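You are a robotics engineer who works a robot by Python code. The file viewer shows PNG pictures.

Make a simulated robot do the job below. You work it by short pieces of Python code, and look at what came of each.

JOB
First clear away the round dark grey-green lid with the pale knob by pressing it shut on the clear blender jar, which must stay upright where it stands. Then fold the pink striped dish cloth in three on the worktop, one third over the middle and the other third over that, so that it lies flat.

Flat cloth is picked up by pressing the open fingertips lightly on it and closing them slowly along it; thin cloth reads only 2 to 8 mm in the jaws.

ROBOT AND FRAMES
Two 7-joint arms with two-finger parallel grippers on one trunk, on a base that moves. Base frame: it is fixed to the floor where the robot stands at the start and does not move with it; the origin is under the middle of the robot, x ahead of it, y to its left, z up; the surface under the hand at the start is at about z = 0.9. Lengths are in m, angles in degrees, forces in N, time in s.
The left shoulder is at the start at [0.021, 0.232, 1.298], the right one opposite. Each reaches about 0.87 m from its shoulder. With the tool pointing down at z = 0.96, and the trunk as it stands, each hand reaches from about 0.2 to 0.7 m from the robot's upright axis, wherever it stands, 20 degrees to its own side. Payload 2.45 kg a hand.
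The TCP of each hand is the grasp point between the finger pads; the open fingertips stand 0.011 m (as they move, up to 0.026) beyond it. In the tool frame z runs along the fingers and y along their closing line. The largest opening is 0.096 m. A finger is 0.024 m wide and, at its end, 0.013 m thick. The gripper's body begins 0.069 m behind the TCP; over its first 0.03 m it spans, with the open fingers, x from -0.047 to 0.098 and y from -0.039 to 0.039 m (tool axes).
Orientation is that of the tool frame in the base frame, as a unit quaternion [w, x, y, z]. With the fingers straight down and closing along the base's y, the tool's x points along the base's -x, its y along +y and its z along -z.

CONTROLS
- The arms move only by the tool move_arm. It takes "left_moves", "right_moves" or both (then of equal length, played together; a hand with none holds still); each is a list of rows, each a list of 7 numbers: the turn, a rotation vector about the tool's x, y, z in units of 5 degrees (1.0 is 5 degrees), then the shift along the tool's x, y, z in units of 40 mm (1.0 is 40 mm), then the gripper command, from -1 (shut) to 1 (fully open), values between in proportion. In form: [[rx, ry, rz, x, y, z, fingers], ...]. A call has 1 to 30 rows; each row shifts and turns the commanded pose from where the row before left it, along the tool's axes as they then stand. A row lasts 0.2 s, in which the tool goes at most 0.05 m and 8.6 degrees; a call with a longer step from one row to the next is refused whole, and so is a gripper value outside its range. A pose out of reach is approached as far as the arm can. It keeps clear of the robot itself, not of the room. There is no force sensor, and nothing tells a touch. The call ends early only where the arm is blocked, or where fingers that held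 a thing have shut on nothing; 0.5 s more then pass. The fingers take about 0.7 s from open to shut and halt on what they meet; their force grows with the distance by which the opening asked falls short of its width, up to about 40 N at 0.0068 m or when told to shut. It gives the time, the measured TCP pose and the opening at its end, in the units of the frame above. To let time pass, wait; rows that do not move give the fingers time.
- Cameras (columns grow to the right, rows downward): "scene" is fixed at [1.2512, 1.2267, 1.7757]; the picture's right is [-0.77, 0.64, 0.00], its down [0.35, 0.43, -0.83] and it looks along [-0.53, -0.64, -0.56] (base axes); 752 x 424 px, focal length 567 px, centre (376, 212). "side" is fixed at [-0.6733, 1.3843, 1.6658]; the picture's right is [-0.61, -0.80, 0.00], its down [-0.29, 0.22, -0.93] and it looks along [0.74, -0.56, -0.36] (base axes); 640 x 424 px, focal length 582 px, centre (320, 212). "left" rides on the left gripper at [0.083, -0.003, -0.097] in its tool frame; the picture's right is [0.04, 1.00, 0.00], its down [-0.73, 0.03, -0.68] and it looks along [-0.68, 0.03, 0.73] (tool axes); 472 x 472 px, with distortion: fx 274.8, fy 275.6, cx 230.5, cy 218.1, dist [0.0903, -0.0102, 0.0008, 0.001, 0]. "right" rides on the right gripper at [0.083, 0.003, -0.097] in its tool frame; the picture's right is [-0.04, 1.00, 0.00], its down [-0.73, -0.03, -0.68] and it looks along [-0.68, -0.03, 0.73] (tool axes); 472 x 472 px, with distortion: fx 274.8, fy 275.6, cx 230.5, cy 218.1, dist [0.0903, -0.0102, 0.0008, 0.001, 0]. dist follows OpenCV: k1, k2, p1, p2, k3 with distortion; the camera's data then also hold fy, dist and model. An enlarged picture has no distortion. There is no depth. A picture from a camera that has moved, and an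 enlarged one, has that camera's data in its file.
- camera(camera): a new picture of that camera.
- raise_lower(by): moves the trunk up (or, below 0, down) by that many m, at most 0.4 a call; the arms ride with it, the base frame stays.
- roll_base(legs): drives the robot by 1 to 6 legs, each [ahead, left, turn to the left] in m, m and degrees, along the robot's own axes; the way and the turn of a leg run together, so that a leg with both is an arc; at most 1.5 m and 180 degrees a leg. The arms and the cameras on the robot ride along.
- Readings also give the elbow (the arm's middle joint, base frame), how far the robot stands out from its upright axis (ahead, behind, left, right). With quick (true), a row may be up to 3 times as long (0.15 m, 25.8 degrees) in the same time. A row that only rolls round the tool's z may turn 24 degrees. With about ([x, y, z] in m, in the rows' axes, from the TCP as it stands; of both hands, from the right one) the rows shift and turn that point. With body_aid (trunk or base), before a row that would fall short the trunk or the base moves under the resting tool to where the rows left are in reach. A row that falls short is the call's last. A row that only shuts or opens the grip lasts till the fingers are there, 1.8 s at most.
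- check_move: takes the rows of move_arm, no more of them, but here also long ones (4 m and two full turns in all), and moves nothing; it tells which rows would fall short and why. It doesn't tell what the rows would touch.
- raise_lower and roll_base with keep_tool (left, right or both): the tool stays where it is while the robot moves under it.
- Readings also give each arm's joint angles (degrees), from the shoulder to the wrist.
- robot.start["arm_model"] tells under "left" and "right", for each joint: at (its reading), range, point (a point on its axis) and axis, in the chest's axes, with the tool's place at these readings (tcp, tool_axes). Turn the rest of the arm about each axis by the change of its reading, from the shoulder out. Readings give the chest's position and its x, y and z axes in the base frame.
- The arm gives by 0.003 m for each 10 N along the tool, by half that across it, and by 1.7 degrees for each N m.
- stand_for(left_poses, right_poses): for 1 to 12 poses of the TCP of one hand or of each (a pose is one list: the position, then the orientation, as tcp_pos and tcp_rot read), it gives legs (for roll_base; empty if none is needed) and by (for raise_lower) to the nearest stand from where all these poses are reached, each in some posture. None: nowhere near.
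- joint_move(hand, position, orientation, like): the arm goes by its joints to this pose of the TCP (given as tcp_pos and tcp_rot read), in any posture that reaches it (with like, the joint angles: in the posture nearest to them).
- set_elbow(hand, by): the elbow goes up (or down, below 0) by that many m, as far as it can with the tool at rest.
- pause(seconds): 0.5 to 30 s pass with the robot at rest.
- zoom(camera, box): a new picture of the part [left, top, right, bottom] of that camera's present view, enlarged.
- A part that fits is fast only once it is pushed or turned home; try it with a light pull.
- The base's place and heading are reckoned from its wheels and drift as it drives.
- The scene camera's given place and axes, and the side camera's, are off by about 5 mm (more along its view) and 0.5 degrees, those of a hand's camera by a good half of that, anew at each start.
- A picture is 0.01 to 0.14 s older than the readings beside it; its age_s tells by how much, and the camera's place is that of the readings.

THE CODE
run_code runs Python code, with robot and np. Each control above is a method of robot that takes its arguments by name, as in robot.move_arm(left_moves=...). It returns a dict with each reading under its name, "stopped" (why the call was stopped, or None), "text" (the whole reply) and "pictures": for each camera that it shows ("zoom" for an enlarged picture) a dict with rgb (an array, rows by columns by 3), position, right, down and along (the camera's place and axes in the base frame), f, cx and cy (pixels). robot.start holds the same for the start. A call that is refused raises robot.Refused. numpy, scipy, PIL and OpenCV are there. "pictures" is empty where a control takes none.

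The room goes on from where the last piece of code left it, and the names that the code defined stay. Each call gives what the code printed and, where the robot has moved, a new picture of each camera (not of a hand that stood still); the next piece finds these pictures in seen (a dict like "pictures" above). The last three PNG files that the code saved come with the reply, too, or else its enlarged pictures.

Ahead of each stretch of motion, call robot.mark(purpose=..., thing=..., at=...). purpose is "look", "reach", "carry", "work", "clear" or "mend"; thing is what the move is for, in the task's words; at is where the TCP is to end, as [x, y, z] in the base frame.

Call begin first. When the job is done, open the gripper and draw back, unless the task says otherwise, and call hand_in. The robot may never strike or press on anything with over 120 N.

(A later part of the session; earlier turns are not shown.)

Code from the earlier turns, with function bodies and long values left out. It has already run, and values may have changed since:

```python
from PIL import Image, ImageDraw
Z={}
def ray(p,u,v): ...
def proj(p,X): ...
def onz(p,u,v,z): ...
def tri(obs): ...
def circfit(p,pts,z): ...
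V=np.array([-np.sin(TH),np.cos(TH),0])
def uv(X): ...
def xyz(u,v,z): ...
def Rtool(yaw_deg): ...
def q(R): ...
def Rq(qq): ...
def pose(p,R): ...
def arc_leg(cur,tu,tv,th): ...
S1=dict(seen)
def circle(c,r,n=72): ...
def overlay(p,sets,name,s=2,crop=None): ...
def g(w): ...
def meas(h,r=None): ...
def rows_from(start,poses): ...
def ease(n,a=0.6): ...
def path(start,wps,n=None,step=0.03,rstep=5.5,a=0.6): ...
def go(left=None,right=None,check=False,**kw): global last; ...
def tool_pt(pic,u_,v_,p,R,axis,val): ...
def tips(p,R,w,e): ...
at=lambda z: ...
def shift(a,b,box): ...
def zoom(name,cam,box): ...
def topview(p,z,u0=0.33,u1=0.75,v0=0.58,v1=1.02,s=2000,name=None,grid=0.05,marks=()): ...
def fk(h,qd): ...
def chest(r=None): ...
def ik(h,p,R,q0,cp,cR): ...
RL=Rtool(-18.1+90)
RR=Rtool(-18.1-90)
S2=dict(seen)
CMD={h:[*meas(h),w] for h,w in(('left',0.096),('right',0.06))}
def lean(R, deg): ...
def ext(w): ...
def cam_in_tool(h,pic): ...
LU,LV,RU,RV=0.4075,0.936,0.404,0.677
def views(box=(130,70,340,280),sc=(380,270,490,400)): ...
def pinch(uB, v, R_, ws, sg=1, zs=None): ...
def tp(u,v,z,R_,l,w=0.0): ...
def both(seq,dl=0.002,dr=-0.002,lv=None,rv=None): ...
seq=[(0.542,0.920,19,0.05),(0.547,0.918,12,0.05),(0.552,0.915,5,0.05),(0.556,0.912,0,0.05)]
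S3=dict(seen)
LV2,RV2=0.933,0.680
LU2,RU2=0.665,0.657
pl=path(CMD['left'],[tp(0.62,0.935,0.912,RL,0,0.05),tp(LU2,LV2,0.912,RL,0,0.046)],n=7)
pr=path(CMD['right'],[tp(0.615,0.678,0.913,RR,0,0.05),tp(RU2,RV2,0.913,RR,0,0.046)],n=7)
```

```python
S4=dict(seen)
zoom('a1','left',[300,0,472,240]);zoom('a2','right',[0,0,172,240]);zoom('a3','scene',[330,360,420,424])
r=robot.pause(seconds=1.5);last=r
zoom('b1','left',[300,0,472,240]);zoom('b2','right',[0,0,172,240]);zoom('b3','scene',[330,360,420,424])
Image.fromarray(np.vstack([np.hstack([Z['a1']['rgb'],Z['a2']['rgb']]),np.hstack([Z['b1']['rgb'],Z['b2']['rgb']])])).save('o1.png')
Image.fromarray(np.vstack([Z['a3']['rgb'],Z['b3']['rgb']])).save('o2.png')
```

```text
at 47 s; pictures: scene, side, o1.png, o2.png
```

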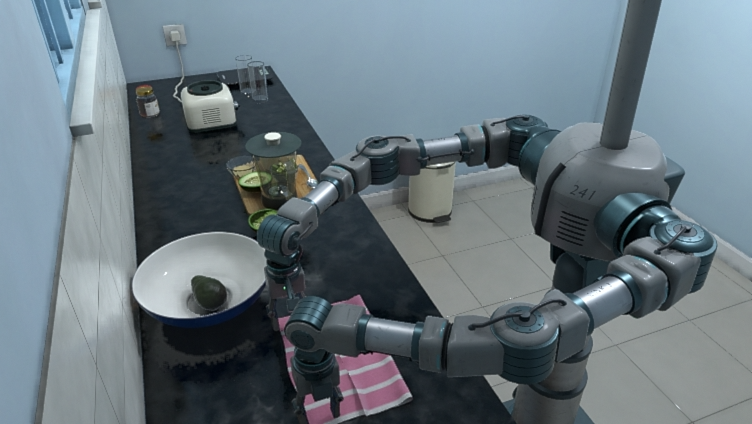

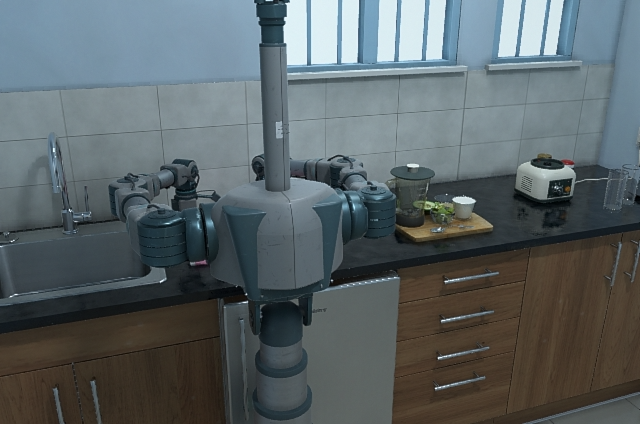

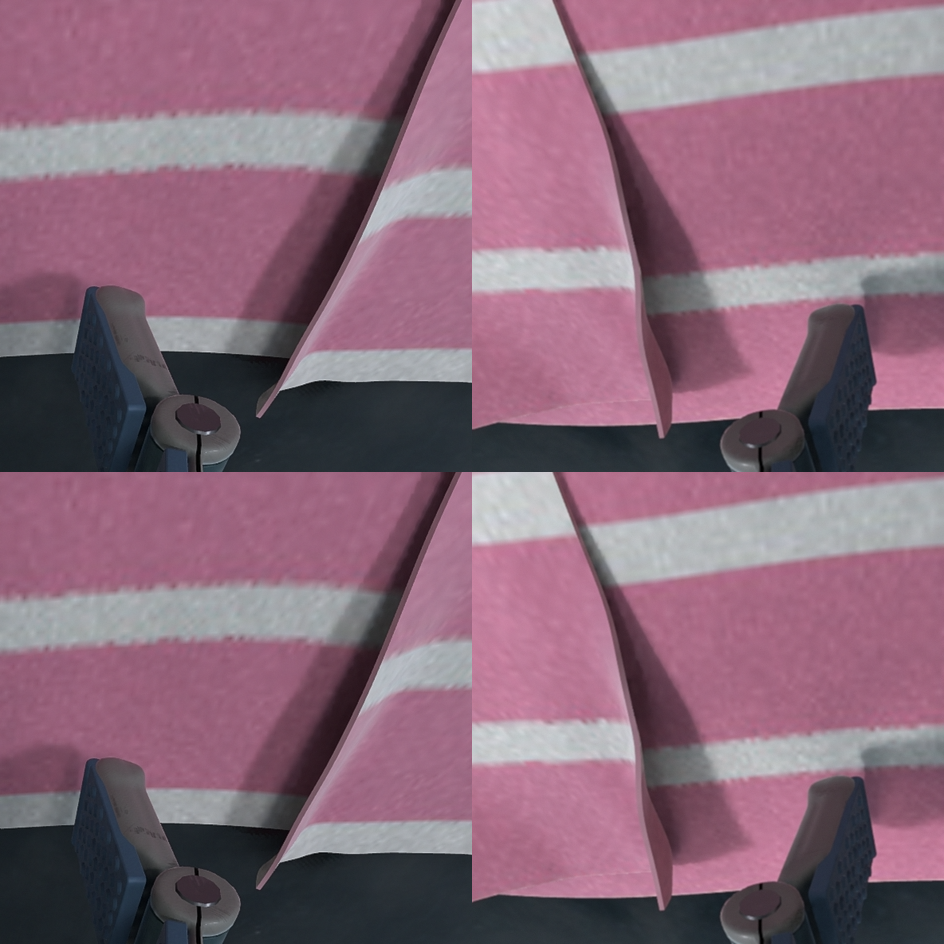

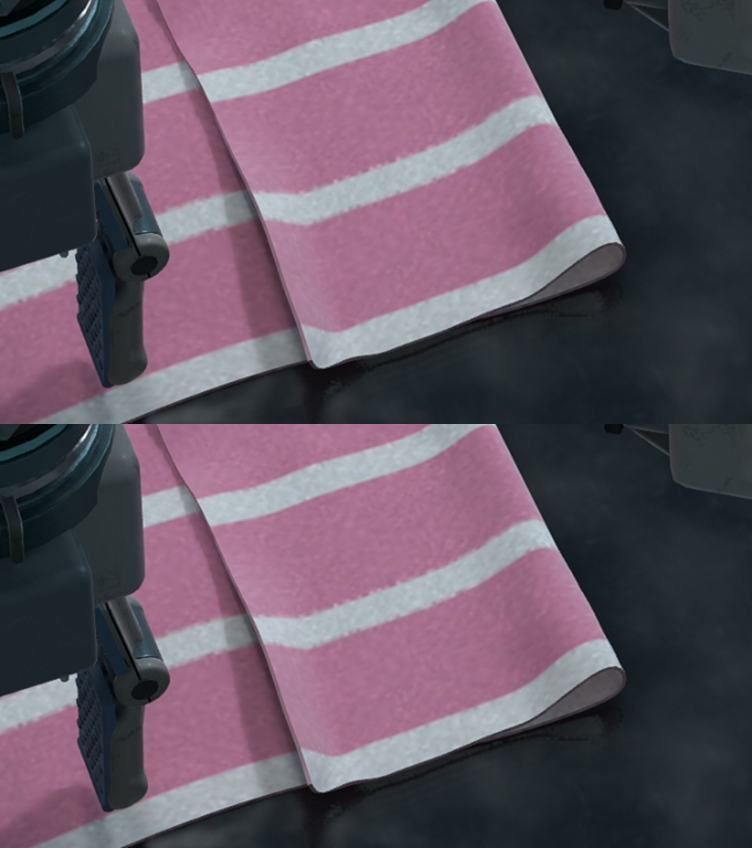

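```python
for n,o in dict(corner=[(Z['b1'],260,417),(Z['b3'],309,363)],stripe=[(Z['b1'],365,238),(Z['b3'],262,219)],stripe2=[(Z['b1'],387,185),(Z['b3'],250,191)]).items():
    X,res=tri(o);print(n,uv(X),res)
for z in(0.905,0.91,0.915,0.92,0.925):
    print(z,'Lc',uv(onz(Z['b1'],260,417,z)),uv(onz(Z['L7'],253/1.5,417/1.5,z)),'Ls',uv(onz(Z['b1'],365,238,z)),'Rc',uv(onz(Z['b2'],192,437,z)),'Rs',uv(onz(Z['b2'],165,290,z)),'Rs2',uv(onz(Z['b2'],105,62,z)))
print('bottom layer stripe L',uv(onz(Z['b1'],370,172,0.901)),'edge',uv(onz(Z['b1'],285,358,0.901)),'R',uv(onz(Z['b2'],180,314,0.901)),uv(onz(Z['b2'],142,112,0.901)),uv(onz(Z['b2'],205,423,0.901)))
print('fold top',[uv(onz(Z['b3'],612,243,z)) for z in(0.91,0.915,0.92)],'fold bottom',uv(onz(Z['b3'],600,281,0.9)))
```

```text
corner [0.5896 0.9524 0.9152] [array([ 0.0031, -0.0001, -0.0014]), array([-0.0031,  0.0001,  0.0014])]
stripe [0.5849 0.9016 0.9131] [array([ 0.003 ,  0.0002, -0.0016]), array([-0.003 , -0.0002,  0.0016])]
stripe2 [0.5848 0.8906 0.912 ] [array([ 0.0026,  0.0002, -0.0014]), array([-0.0026, -0.0002,  0.0014])]
0.905 Lc [0.5785 0.9614 0.905 ] [0.5849 0.9656 0.905 ] Ls [0.575  0.9045 0.905 ] Rc [0.5629 0.646  0.905 ] Rs [0.5763 0.6963 0.905 ] Rs2 [0.5858 0.7445 0.905 ]
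0.91 Lc [0.582  0.9571 0.91  ] [0.584  0.9612 0.91  ] Ls [0.5787 0.9024 0.91  ] Rc [0.5667 0.6506 0.91  ] Rs [0.5797 0.6989 0.91  ] Rs2 [0.5887 0.7453 0.91  ]
0.915 Lc [0.5855 0.9528 0.915 ] [0.5831 0.9569 0.915 ] Ls [0.5823 0.9003 0.915 ] Rc [0.5706 0.6553 0.915 ] Rs [0.583  0.7016 0.915 ] Rs2 [0.5917 0.746  0.915 ]
0.92 Lc [0.589  0.9486 0.92  ] [0.5822 0.9525 0.92  ] Ls [0.586  0.8982 0.92  ] Rc [0.5744 0.6599 0.92  ] Rs [0.5863 0.7042 0.92  ] Rs2 [0.5946 0.7468 0.92  ]
0.925 Lc [0.5925 0.9443 0.925 ] [0.5813 0.9482 0.925 ] Ls [0.5896 0.8961 0.925 ] Rc [0.5783 0.6645 0.925 ] Rs [0.5896 0.7069 0.925 ] Rs2 [0.5976 0.7475 0.925 ]
bottom layer stripe L [0.5788 0.8909 0.901 ] edge [0.577  0.9422 0.901 ] R [0.5746 0.687  0.901 ] [0.5866 0.7349 0.901 ] [0.5663 0.6481 0.901 ]
fold top [array([0.4993, 0.9449, 0.91  ]), array([0.501 , 0.9484, 0.915 ]), array([0.5028, 0.9519, 0.92  ])] fold bottom [0.5041 0.9483 0.9   ]
at 47 s; pictures: none, as the robot has not moved
```

```python
LU2,RU2=0.663,0.659
robot.mark(purpose='reach',thing='pink striped dish cloth, far corners',at=xyz(RU2-0.023,RV2,0.924).tolist())
ws=[0.046,0.046,0.042,0.038,0.034,0.030]
pl=[tp(LU2,LV2,0.905,RL,0,0.046)]+pinch(LU2-0.023,LV2,RL,ws,sg=-1,zs=0.8985)
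pr=[tp(RU2,RV2,0.906,RR,0,0.046)]+pinch(RU2-0.023,RV2,RR,ws,sg=-1,zs=0.8995)
r=go(left=pl,right=pr)
views(sc=(270,270,430,420))
```

```text
left pos [0.9133 0.6838 0.9265] uv [0.6557 0.9337 0.9265] err [0.0009 0.0005 0.002 ] rot err [-0.13  0.19  0.12] w 0.0294 q [88.3, 16.6, -91.9, 55.4, -91.3, 85.1, -50.7]
right pos [0.8322 0.4461 0.9275] uv [0.6524 0.6826 0.9275] err [0.0022 0.002  0.002 ] rot err [ 0.39 -0.14  0.53] w 0.029 q [88.4, 17.1, -92.2, 56.7, -91.1, 84.9, -50.9]
t 48.8 stopped None chest [0.2837, 0.7607, 1.1861] base [0.2714, 0.7622, -18.6]
view 9
at 49 s; pictures: scene, right, left, side, o1.png, o2.png
```

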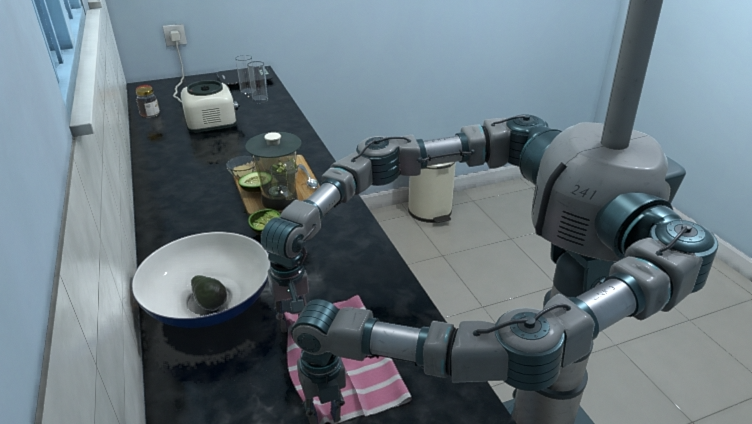

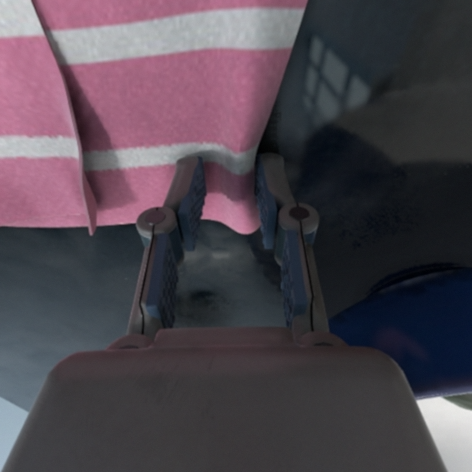

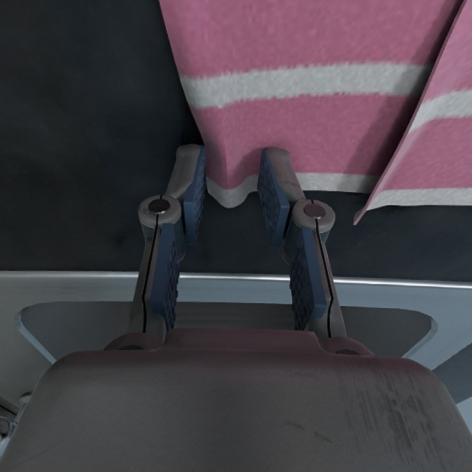

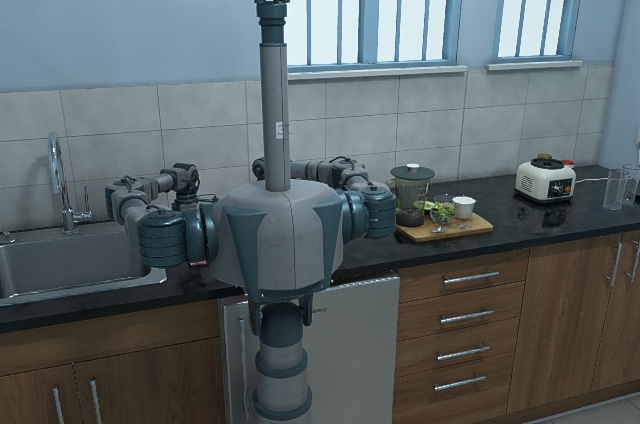

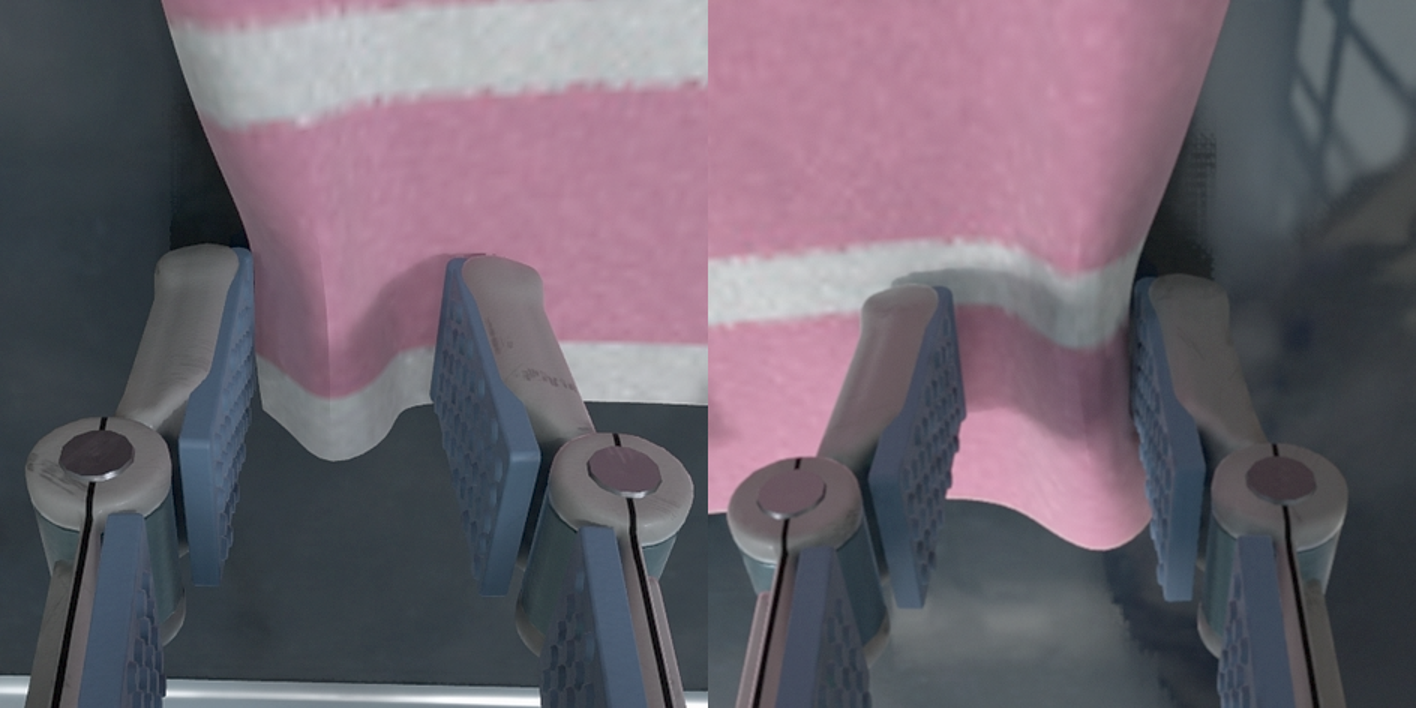

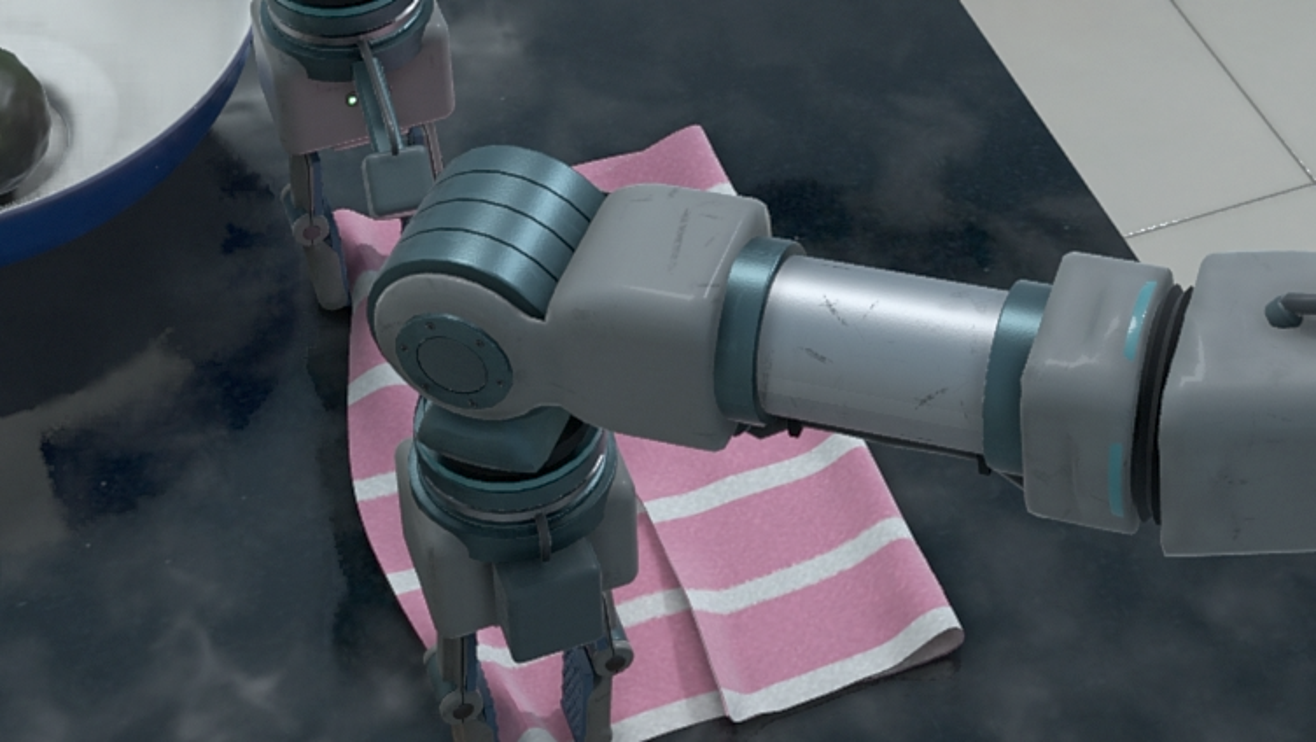

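```python
ws=[0.025,0.020,0.014,0.007,0.0,0.0]
r=go(left=pinch(LU2-0.023,LV2,RL,ws,sg=-1,zs=0.899),right=pinch(RU2-0.023,RV2,RR,ws,sg=-1,zs=0.900))
if min(r['left_gripper_width'],r['right_gripper_width'])>0.0012 and r['stopped'] is None:
    robot.mark(purpose='work',thing='pink striped dish cloth, far third over the first',at=xyz(0.535,RV2,0.942).tolist())
    seq=[(0.592+0.046*np.cos(a),0.902+0.052*np.sin(a),-25*a/np.pi) for a in np.radians([10,26,44,62,80,98])]
    r=go(**both(seq,lv=LV2,rv=RV2))
views(box=(60,0,410,350),sc=(290,270,430,420))
```

```text
left pos [0.8978 0.6884 0.9276] uv [0.6395 0.9333 0.9276] err [-0.0004  0.0004  0.0033] rot err [-0.13  0.19  0.12] w 0.0025 q [88.4, 19.5, -92.1, 62.1, -91.7, 85.0, -46.8]
right pos [0.8168 0.4515 0.9254] uv [0.6361 0.6829 0.9254] err [0.001  0.0027 0.0001] rot err [ 0.06 -0.67 -0.04] w 0.0024 q [88.5, 20.0, -92.4, 63.3, -91.8, 84.4, -46.8]
t 50.1 stopped None chest [0.2841, 0.7605, 1.1861] base [0.2716, 0.7621, -18.6]
left pos [0.8428 0.707  0.9787] uv [0.5814 0.9339 0.9787] err [0.0001 0.0009 0.0006] rot err [0.07 0.45 0.24] w 0.0025 q [94.2, 32.6, -93.5, 95.2, -100.8, 81.4, -25.8]
right pos [0.7604 0.4689 0.9784] uv [0.5771 0.6819 0.9784] err [0.0001 0.002  0.0003] rot err [ 0.23 -0.16  0.19] w 0.0024 q [94.8, 33.2, -94.5, 96.3, -100.5, 80.2, -26.0]
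t 52.4 stopped None chest [0.285, 0.7598, 1.187] base [0.2714, 0.7622, -18.6]
view 10
at 53 s; pictures: scene, right, left, side, o1.png, o2.png
```

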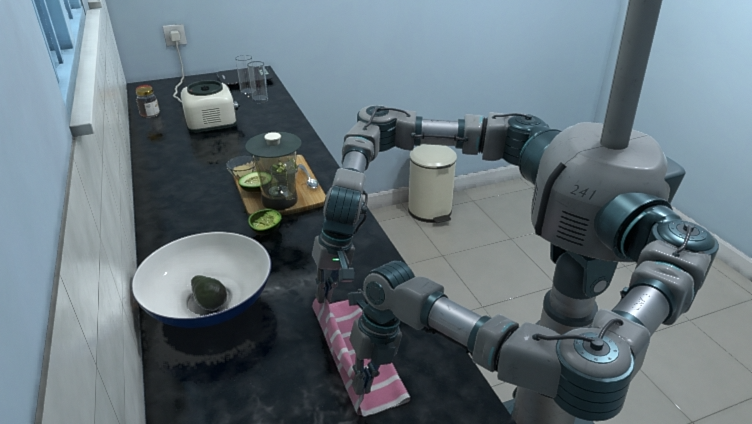

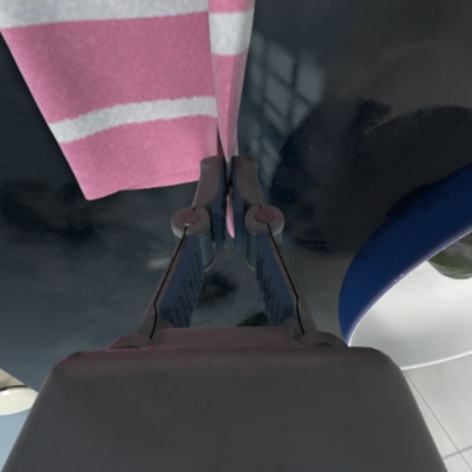

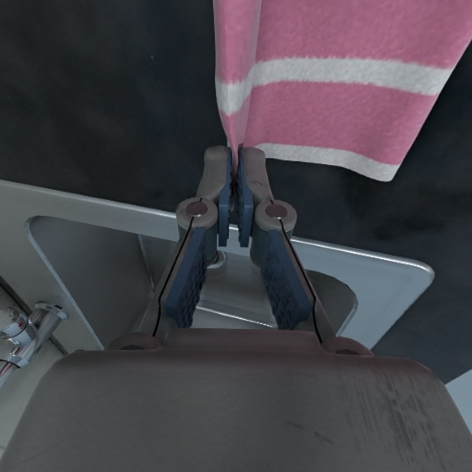

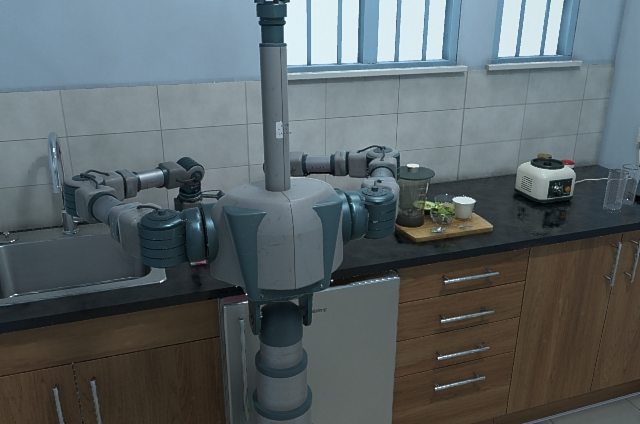

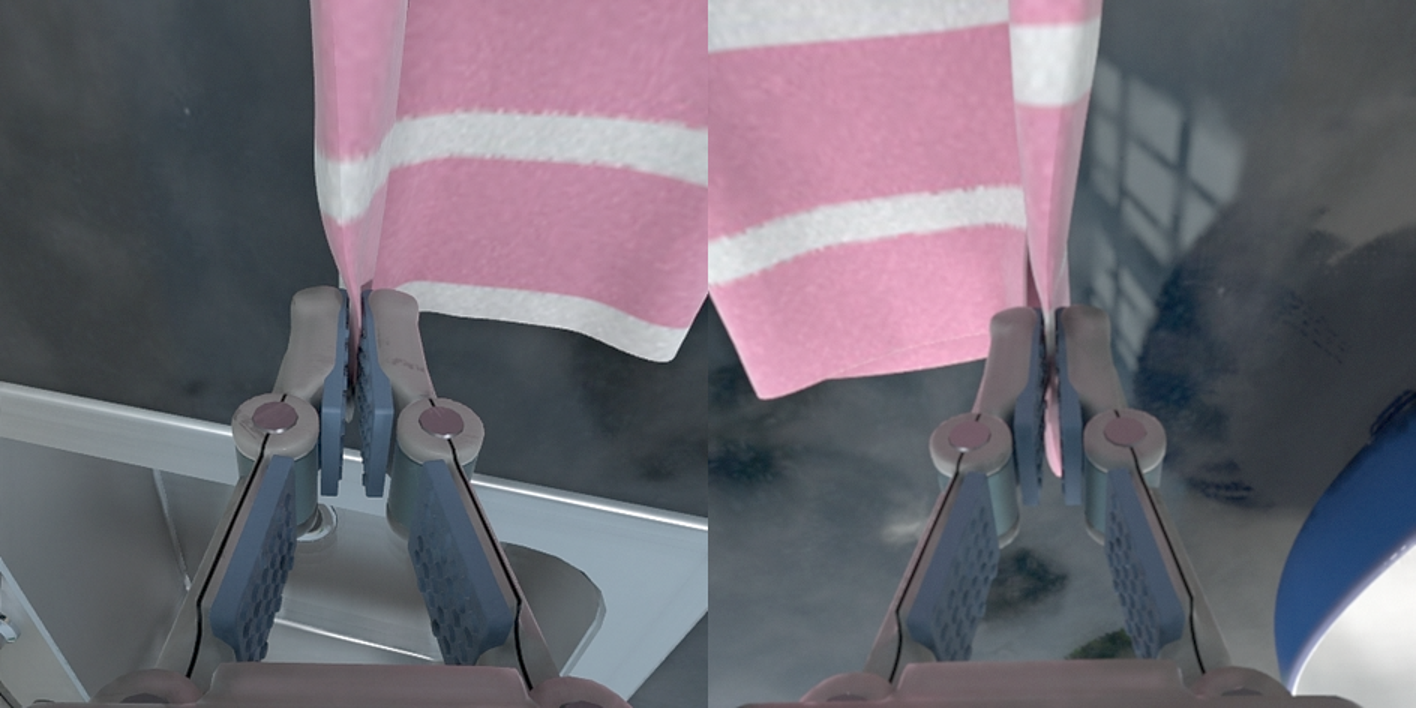

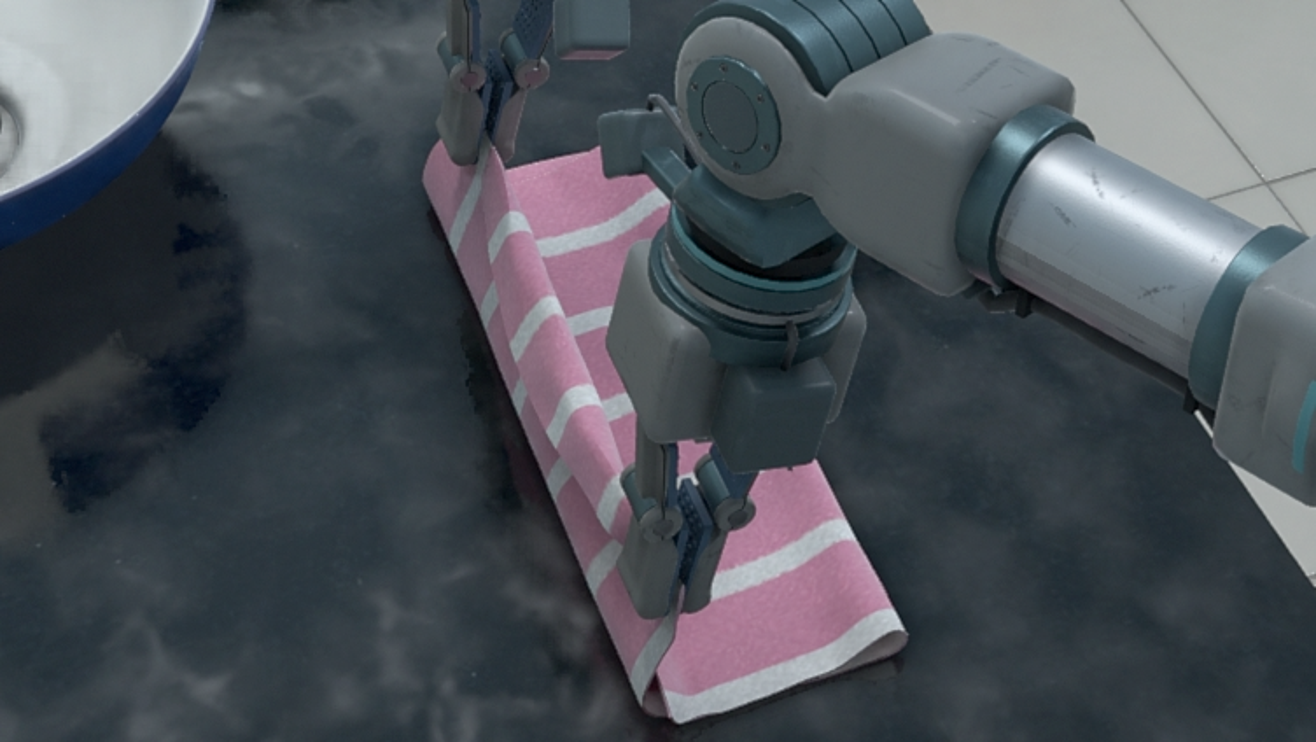

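```python
print('fold1',uv(onz(seen['left'],400,166,0.909)),uv(onz(seen['right'],76,176,0.909)))
seq=[(0.573,0.949,-17),(0.562,0.941,-20),(0.553,0.931,-23),(0.548,0.923,-24.5),(0.546,0.920,-25)]
r=go(**both(seq,lv=LV2,rv=RV2))
views(box=(60,0,410,350),sc=(290,270,430,420))
zoom('a3','scene',[330,360,420,424]);overlay(Z['a3'],[],'o3.png')
```

```text
fold1 [0.4945 0.937  0.909 ] [0.4961 0.6698 0.909 ]
left pos [0.8006 0.7189 0.9442] uv [0.5376 0.9321 0.9442] err [ 0.     -0.001   0.0013] rot err [-0.08 -0.05 -0.01] w 0.0025 q [90.9, 38.2, -97.6, 113.5, -119.3, 77.3, -9.7]
right pos [0.7197 0.4836 0.9407] uv [0.5338 0.6833 0.9407] err [ 0.0015  0.0029 -0.0022] rot err [ 0.28  0.07 -0.01] w 0.0024 q [91.4, 38.7, -98.7, 114.1, -119.2, 76.4, -9.6]
t 54.5 stopped None chest [0.2847, 0.7607, 1.1864] base [0.2714, 0.7622, -18.6]
view 11
at 55 s; pictures: scene, right, left, side, o1.png, o2.png, o3.png
```

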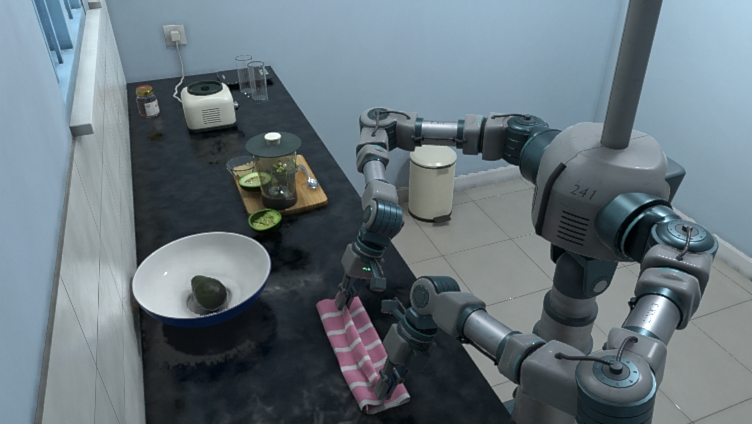

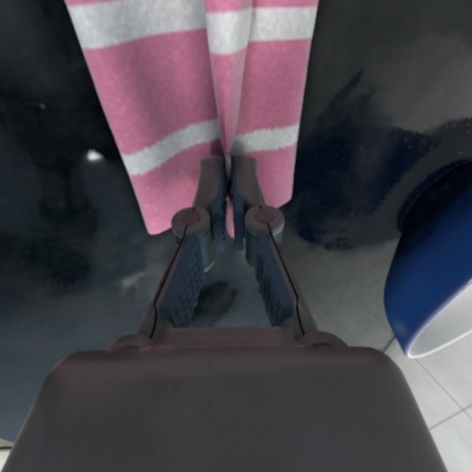

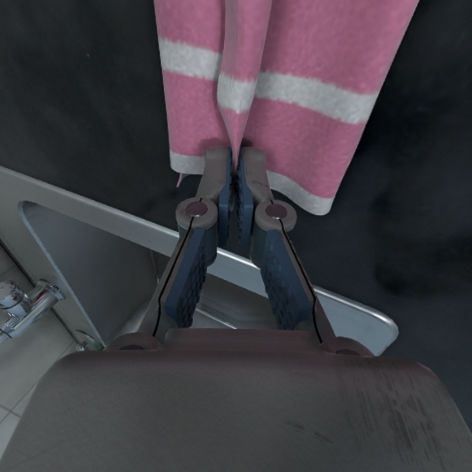

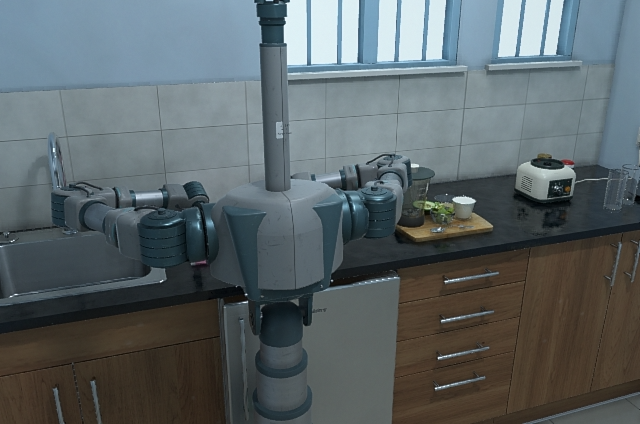

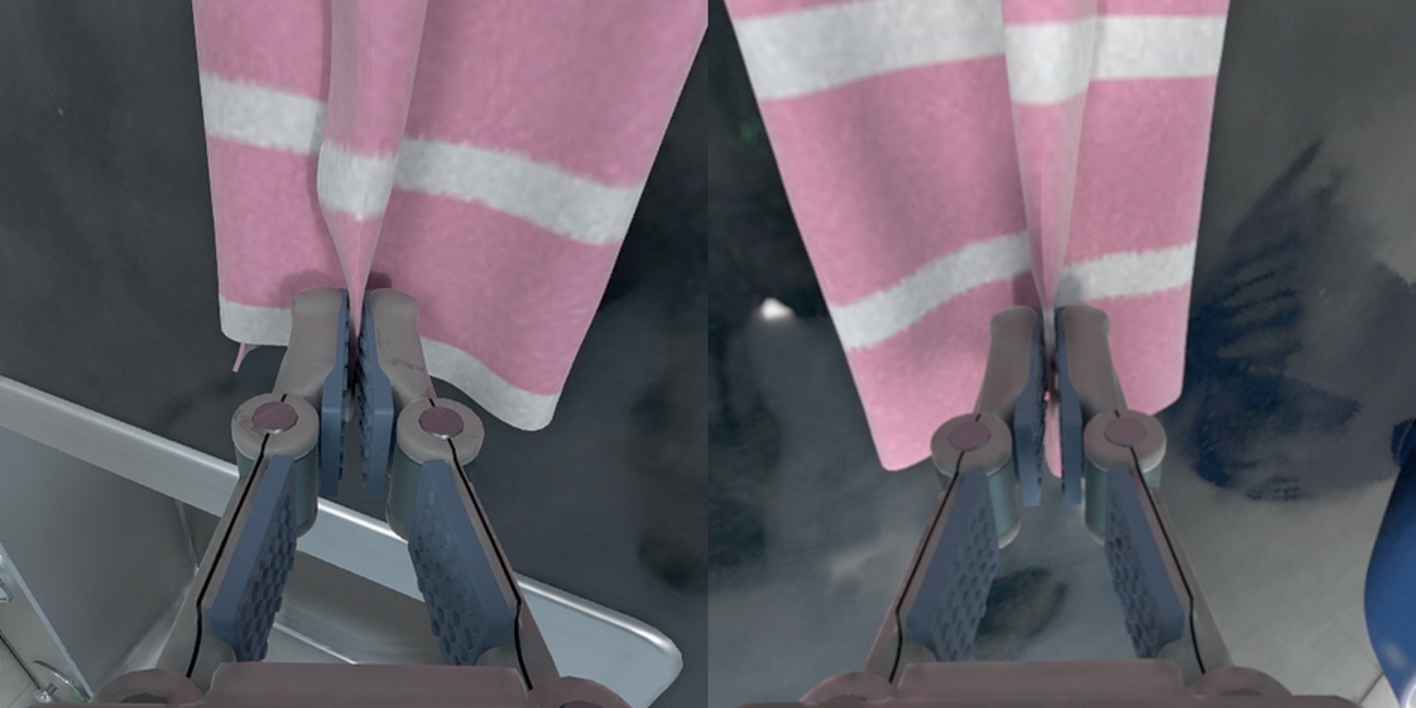

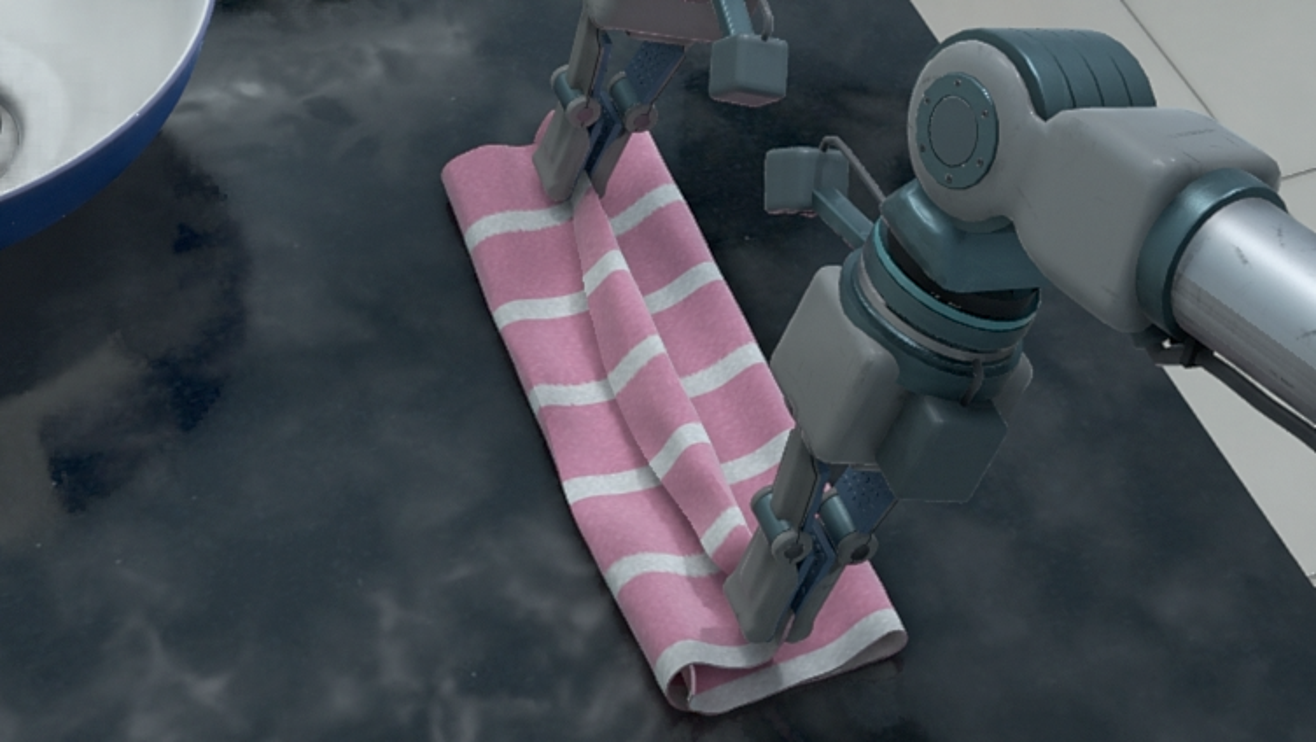

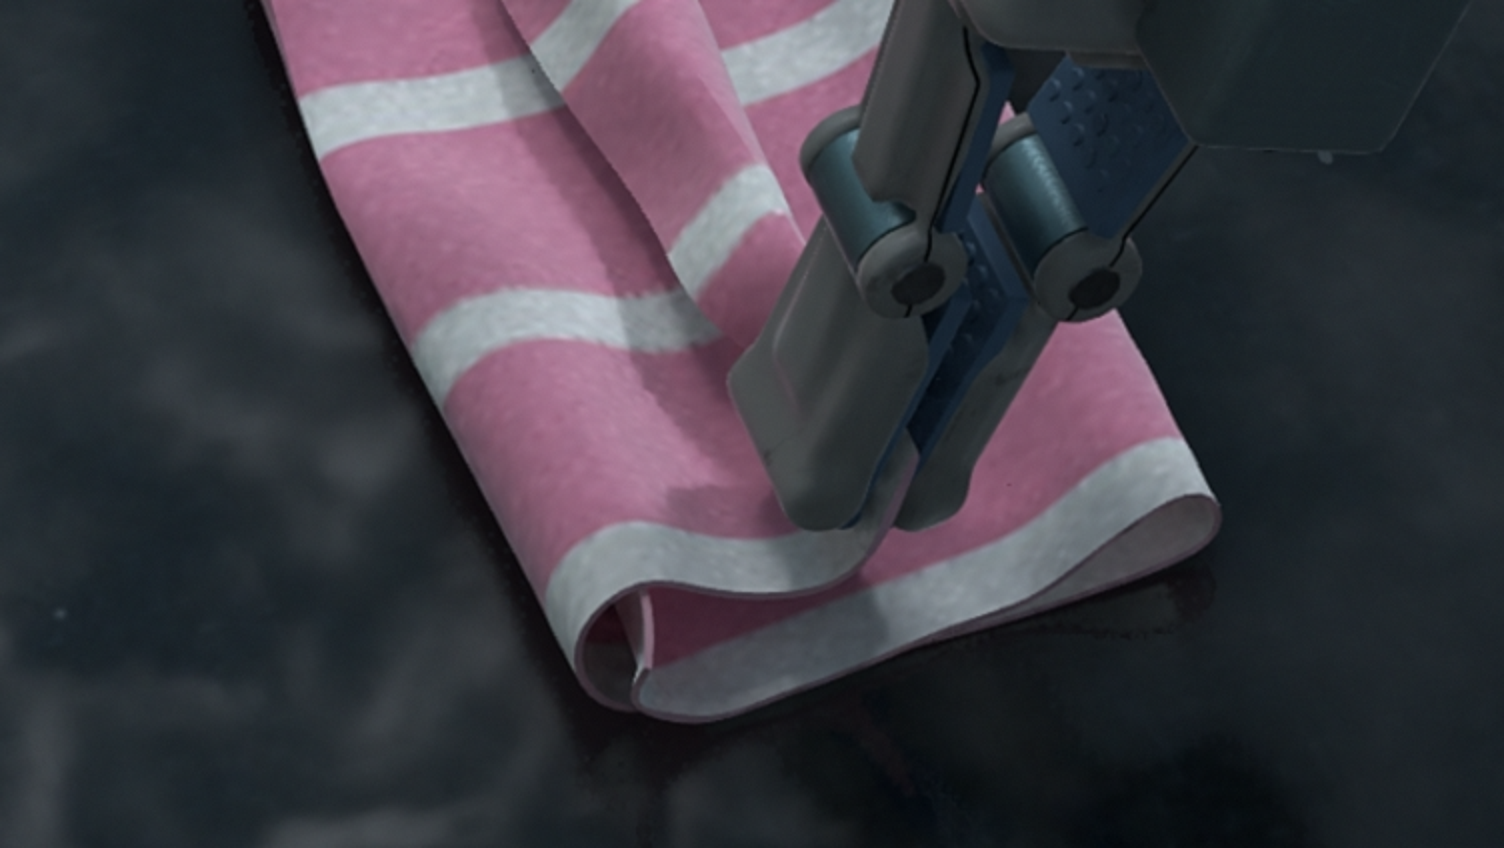

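```python
a3=Z['a3']
def onv(p,x,y,v):
    o,d=ray(p,x,y);return uv(o+d*(v-o@V)/(d@V))
for n,o in dict(looptop=[(Z['L11'],240/1.5,342/1.5),(a3,650/2,583/2)],corner=[(Z['L11'],236/1.5,372/1.5),(a3,647/2,669/2)],loop1top=[(Z['L11'],530/1.5,430/1.5),(a3,1195/2,495/2)]).items():
    X,res=tri(o);print(n,uv(X),res)
print('loop2 outer L',uv(onz(Z['L11'],218/1.5,280/1.5,0.913)),uv(onz(Z['L11'],194/1.5,10/1.5,0.913)),'R',uv(onz(Z['R11'],(1187-708)/1.5,330/1.5,0.913)),uv(onz(Z['R11'],(1228-708)/1.5,10/1.5,0.913)))
print('loop1 outer L',uv(onz(Z['L11'],575/1.5,355/1.5,0.909)),'R',uv(onz(Z['R11'],(860-708)/1.5,395/1.5,0.909)))
for n,(x,y) in dict(outer2=(574,660),top2=(650,583),bot2=(635,712),low=(790,597),kink=(865,570),apex=(915,450),outer1=(1221,515),top1=(1195,495),bot1=(1100,592)).items(): print(n,onv(a3,x/2,y/2,0.944))
topview(Z['S11'],0.91,name='o1.png',u0=0.45,u1=0.65,v0=0.62,v1=0.99,s=3000)
```

```text
looptop [0.5817 0.94   0.9219] [array([ 0.0007, -0.0008,  0.0002]), array([-0.0007,  0.0008, -0.0002])]
corner [0.586  0.9521 0.9205] [array([ 0.0012, -0.0014,  0.0003]), array([-0.0012,  0.0014, -0.0003])]
loop1top [0.5023 0.9466 0.9123] [array([ 0.0018, -0.0011, -0.0004]), array([-0.0018,  0.0011,  0.0004])]
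loop2 outer L [0.5924 0.9288 0.913 ] [0.5903 0.8675 0.913 ] R [0.5889 0.6689 0.913 ] [0.5884 0.7461 0.913 ]
loop1 outer L [0.4963 0.9249 0.909 ] R [0.4945 0.6764 0.909 ]
outer2 [0.5954 0.944  0.9176]
top2 [0.5843 0.944  0.9285]
bot2 [0.5867 0.944  0.9023]
low [0.564  0.944  0.9158]
kink [0.5529 0.944  0.9163]
apex [0.5458 0.944  0.9381]
outer1 [0.499  0.944  0.9026]
top1 [0.5032 0.944  0.9089]
bot1 [0.5173 0.944  0.8945]
at 55 s; pictures: o1.png
```

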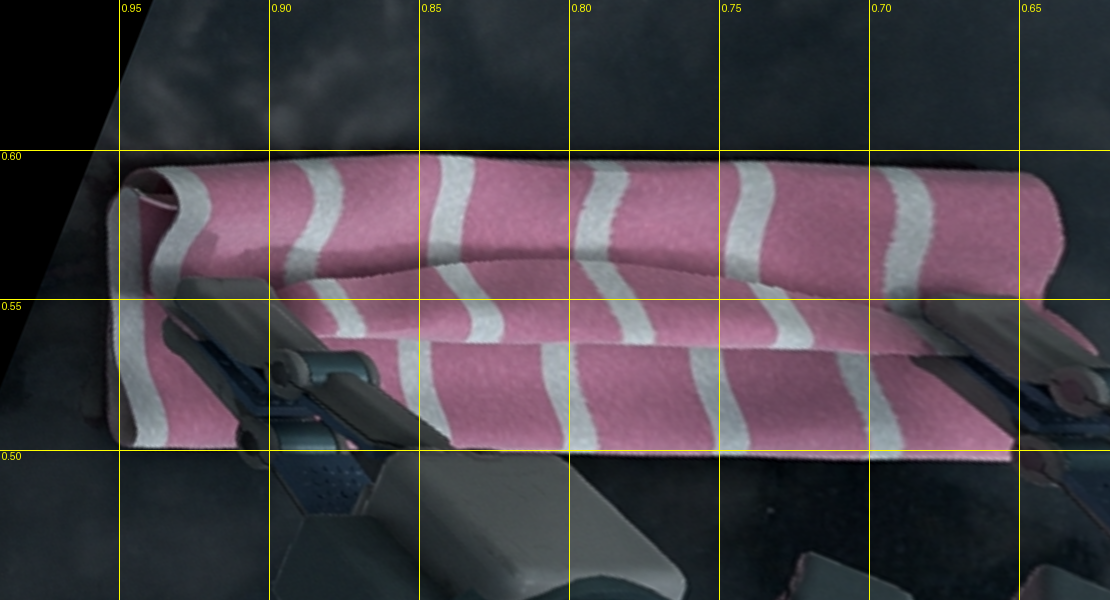

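```python
robot.mark(purpose='work',thing='pink striped dish cloth, laying out the top edge',at=xyz(0.51,RV2,0.94).tolist())
seq=[(0.545,0.920,-25,0.015),(0.544,0.922,-21,0.032),(0.541,0.923,-15,0.05),(0.534,0.921,-8,0.05),(0.526,0.918,-2,0.05),(0.520,0.916,0,0.05)]
r=go(**both(seq,lv=LV2,rv=RV2))
views(box=(60,0,410,350),sc=(290,270,430,420))
zoom('a3','scene',[330,360,420,424]);overlay(Z['a3'],[],'o3.png',s=1)
```

```text
left pos [0.7861 0.7255 0.94  ] uv [0.5218 0.9338 0.94  ] err [ 0.0001  0.0008 -0.0002] rot err [ 0.07 -0.09 -0.04] w 0.0494 q [90.4, 33.4, -93.8, 97.6, -92.5, 85.4, -25.4]
right pos [0.7047 0.4861 0.9393] uv [0.5188 0.681  0.9393] err [ 0.0011  0.0007 -0.0009] rot err [-0.09 -0.07 -0.04] w 0.0495 q [91.1, 33.9, -94.9, 98.3, -91.9, 84.6, -25.8]
t 56.5 stopped None chest [0.2851, 0.7605, 1.1864] base [0.2715, 0.7621, -18.6]
view 12
at 57 s; pictures: scene, right, left, side, o1.png, o2.png, o3.png
```

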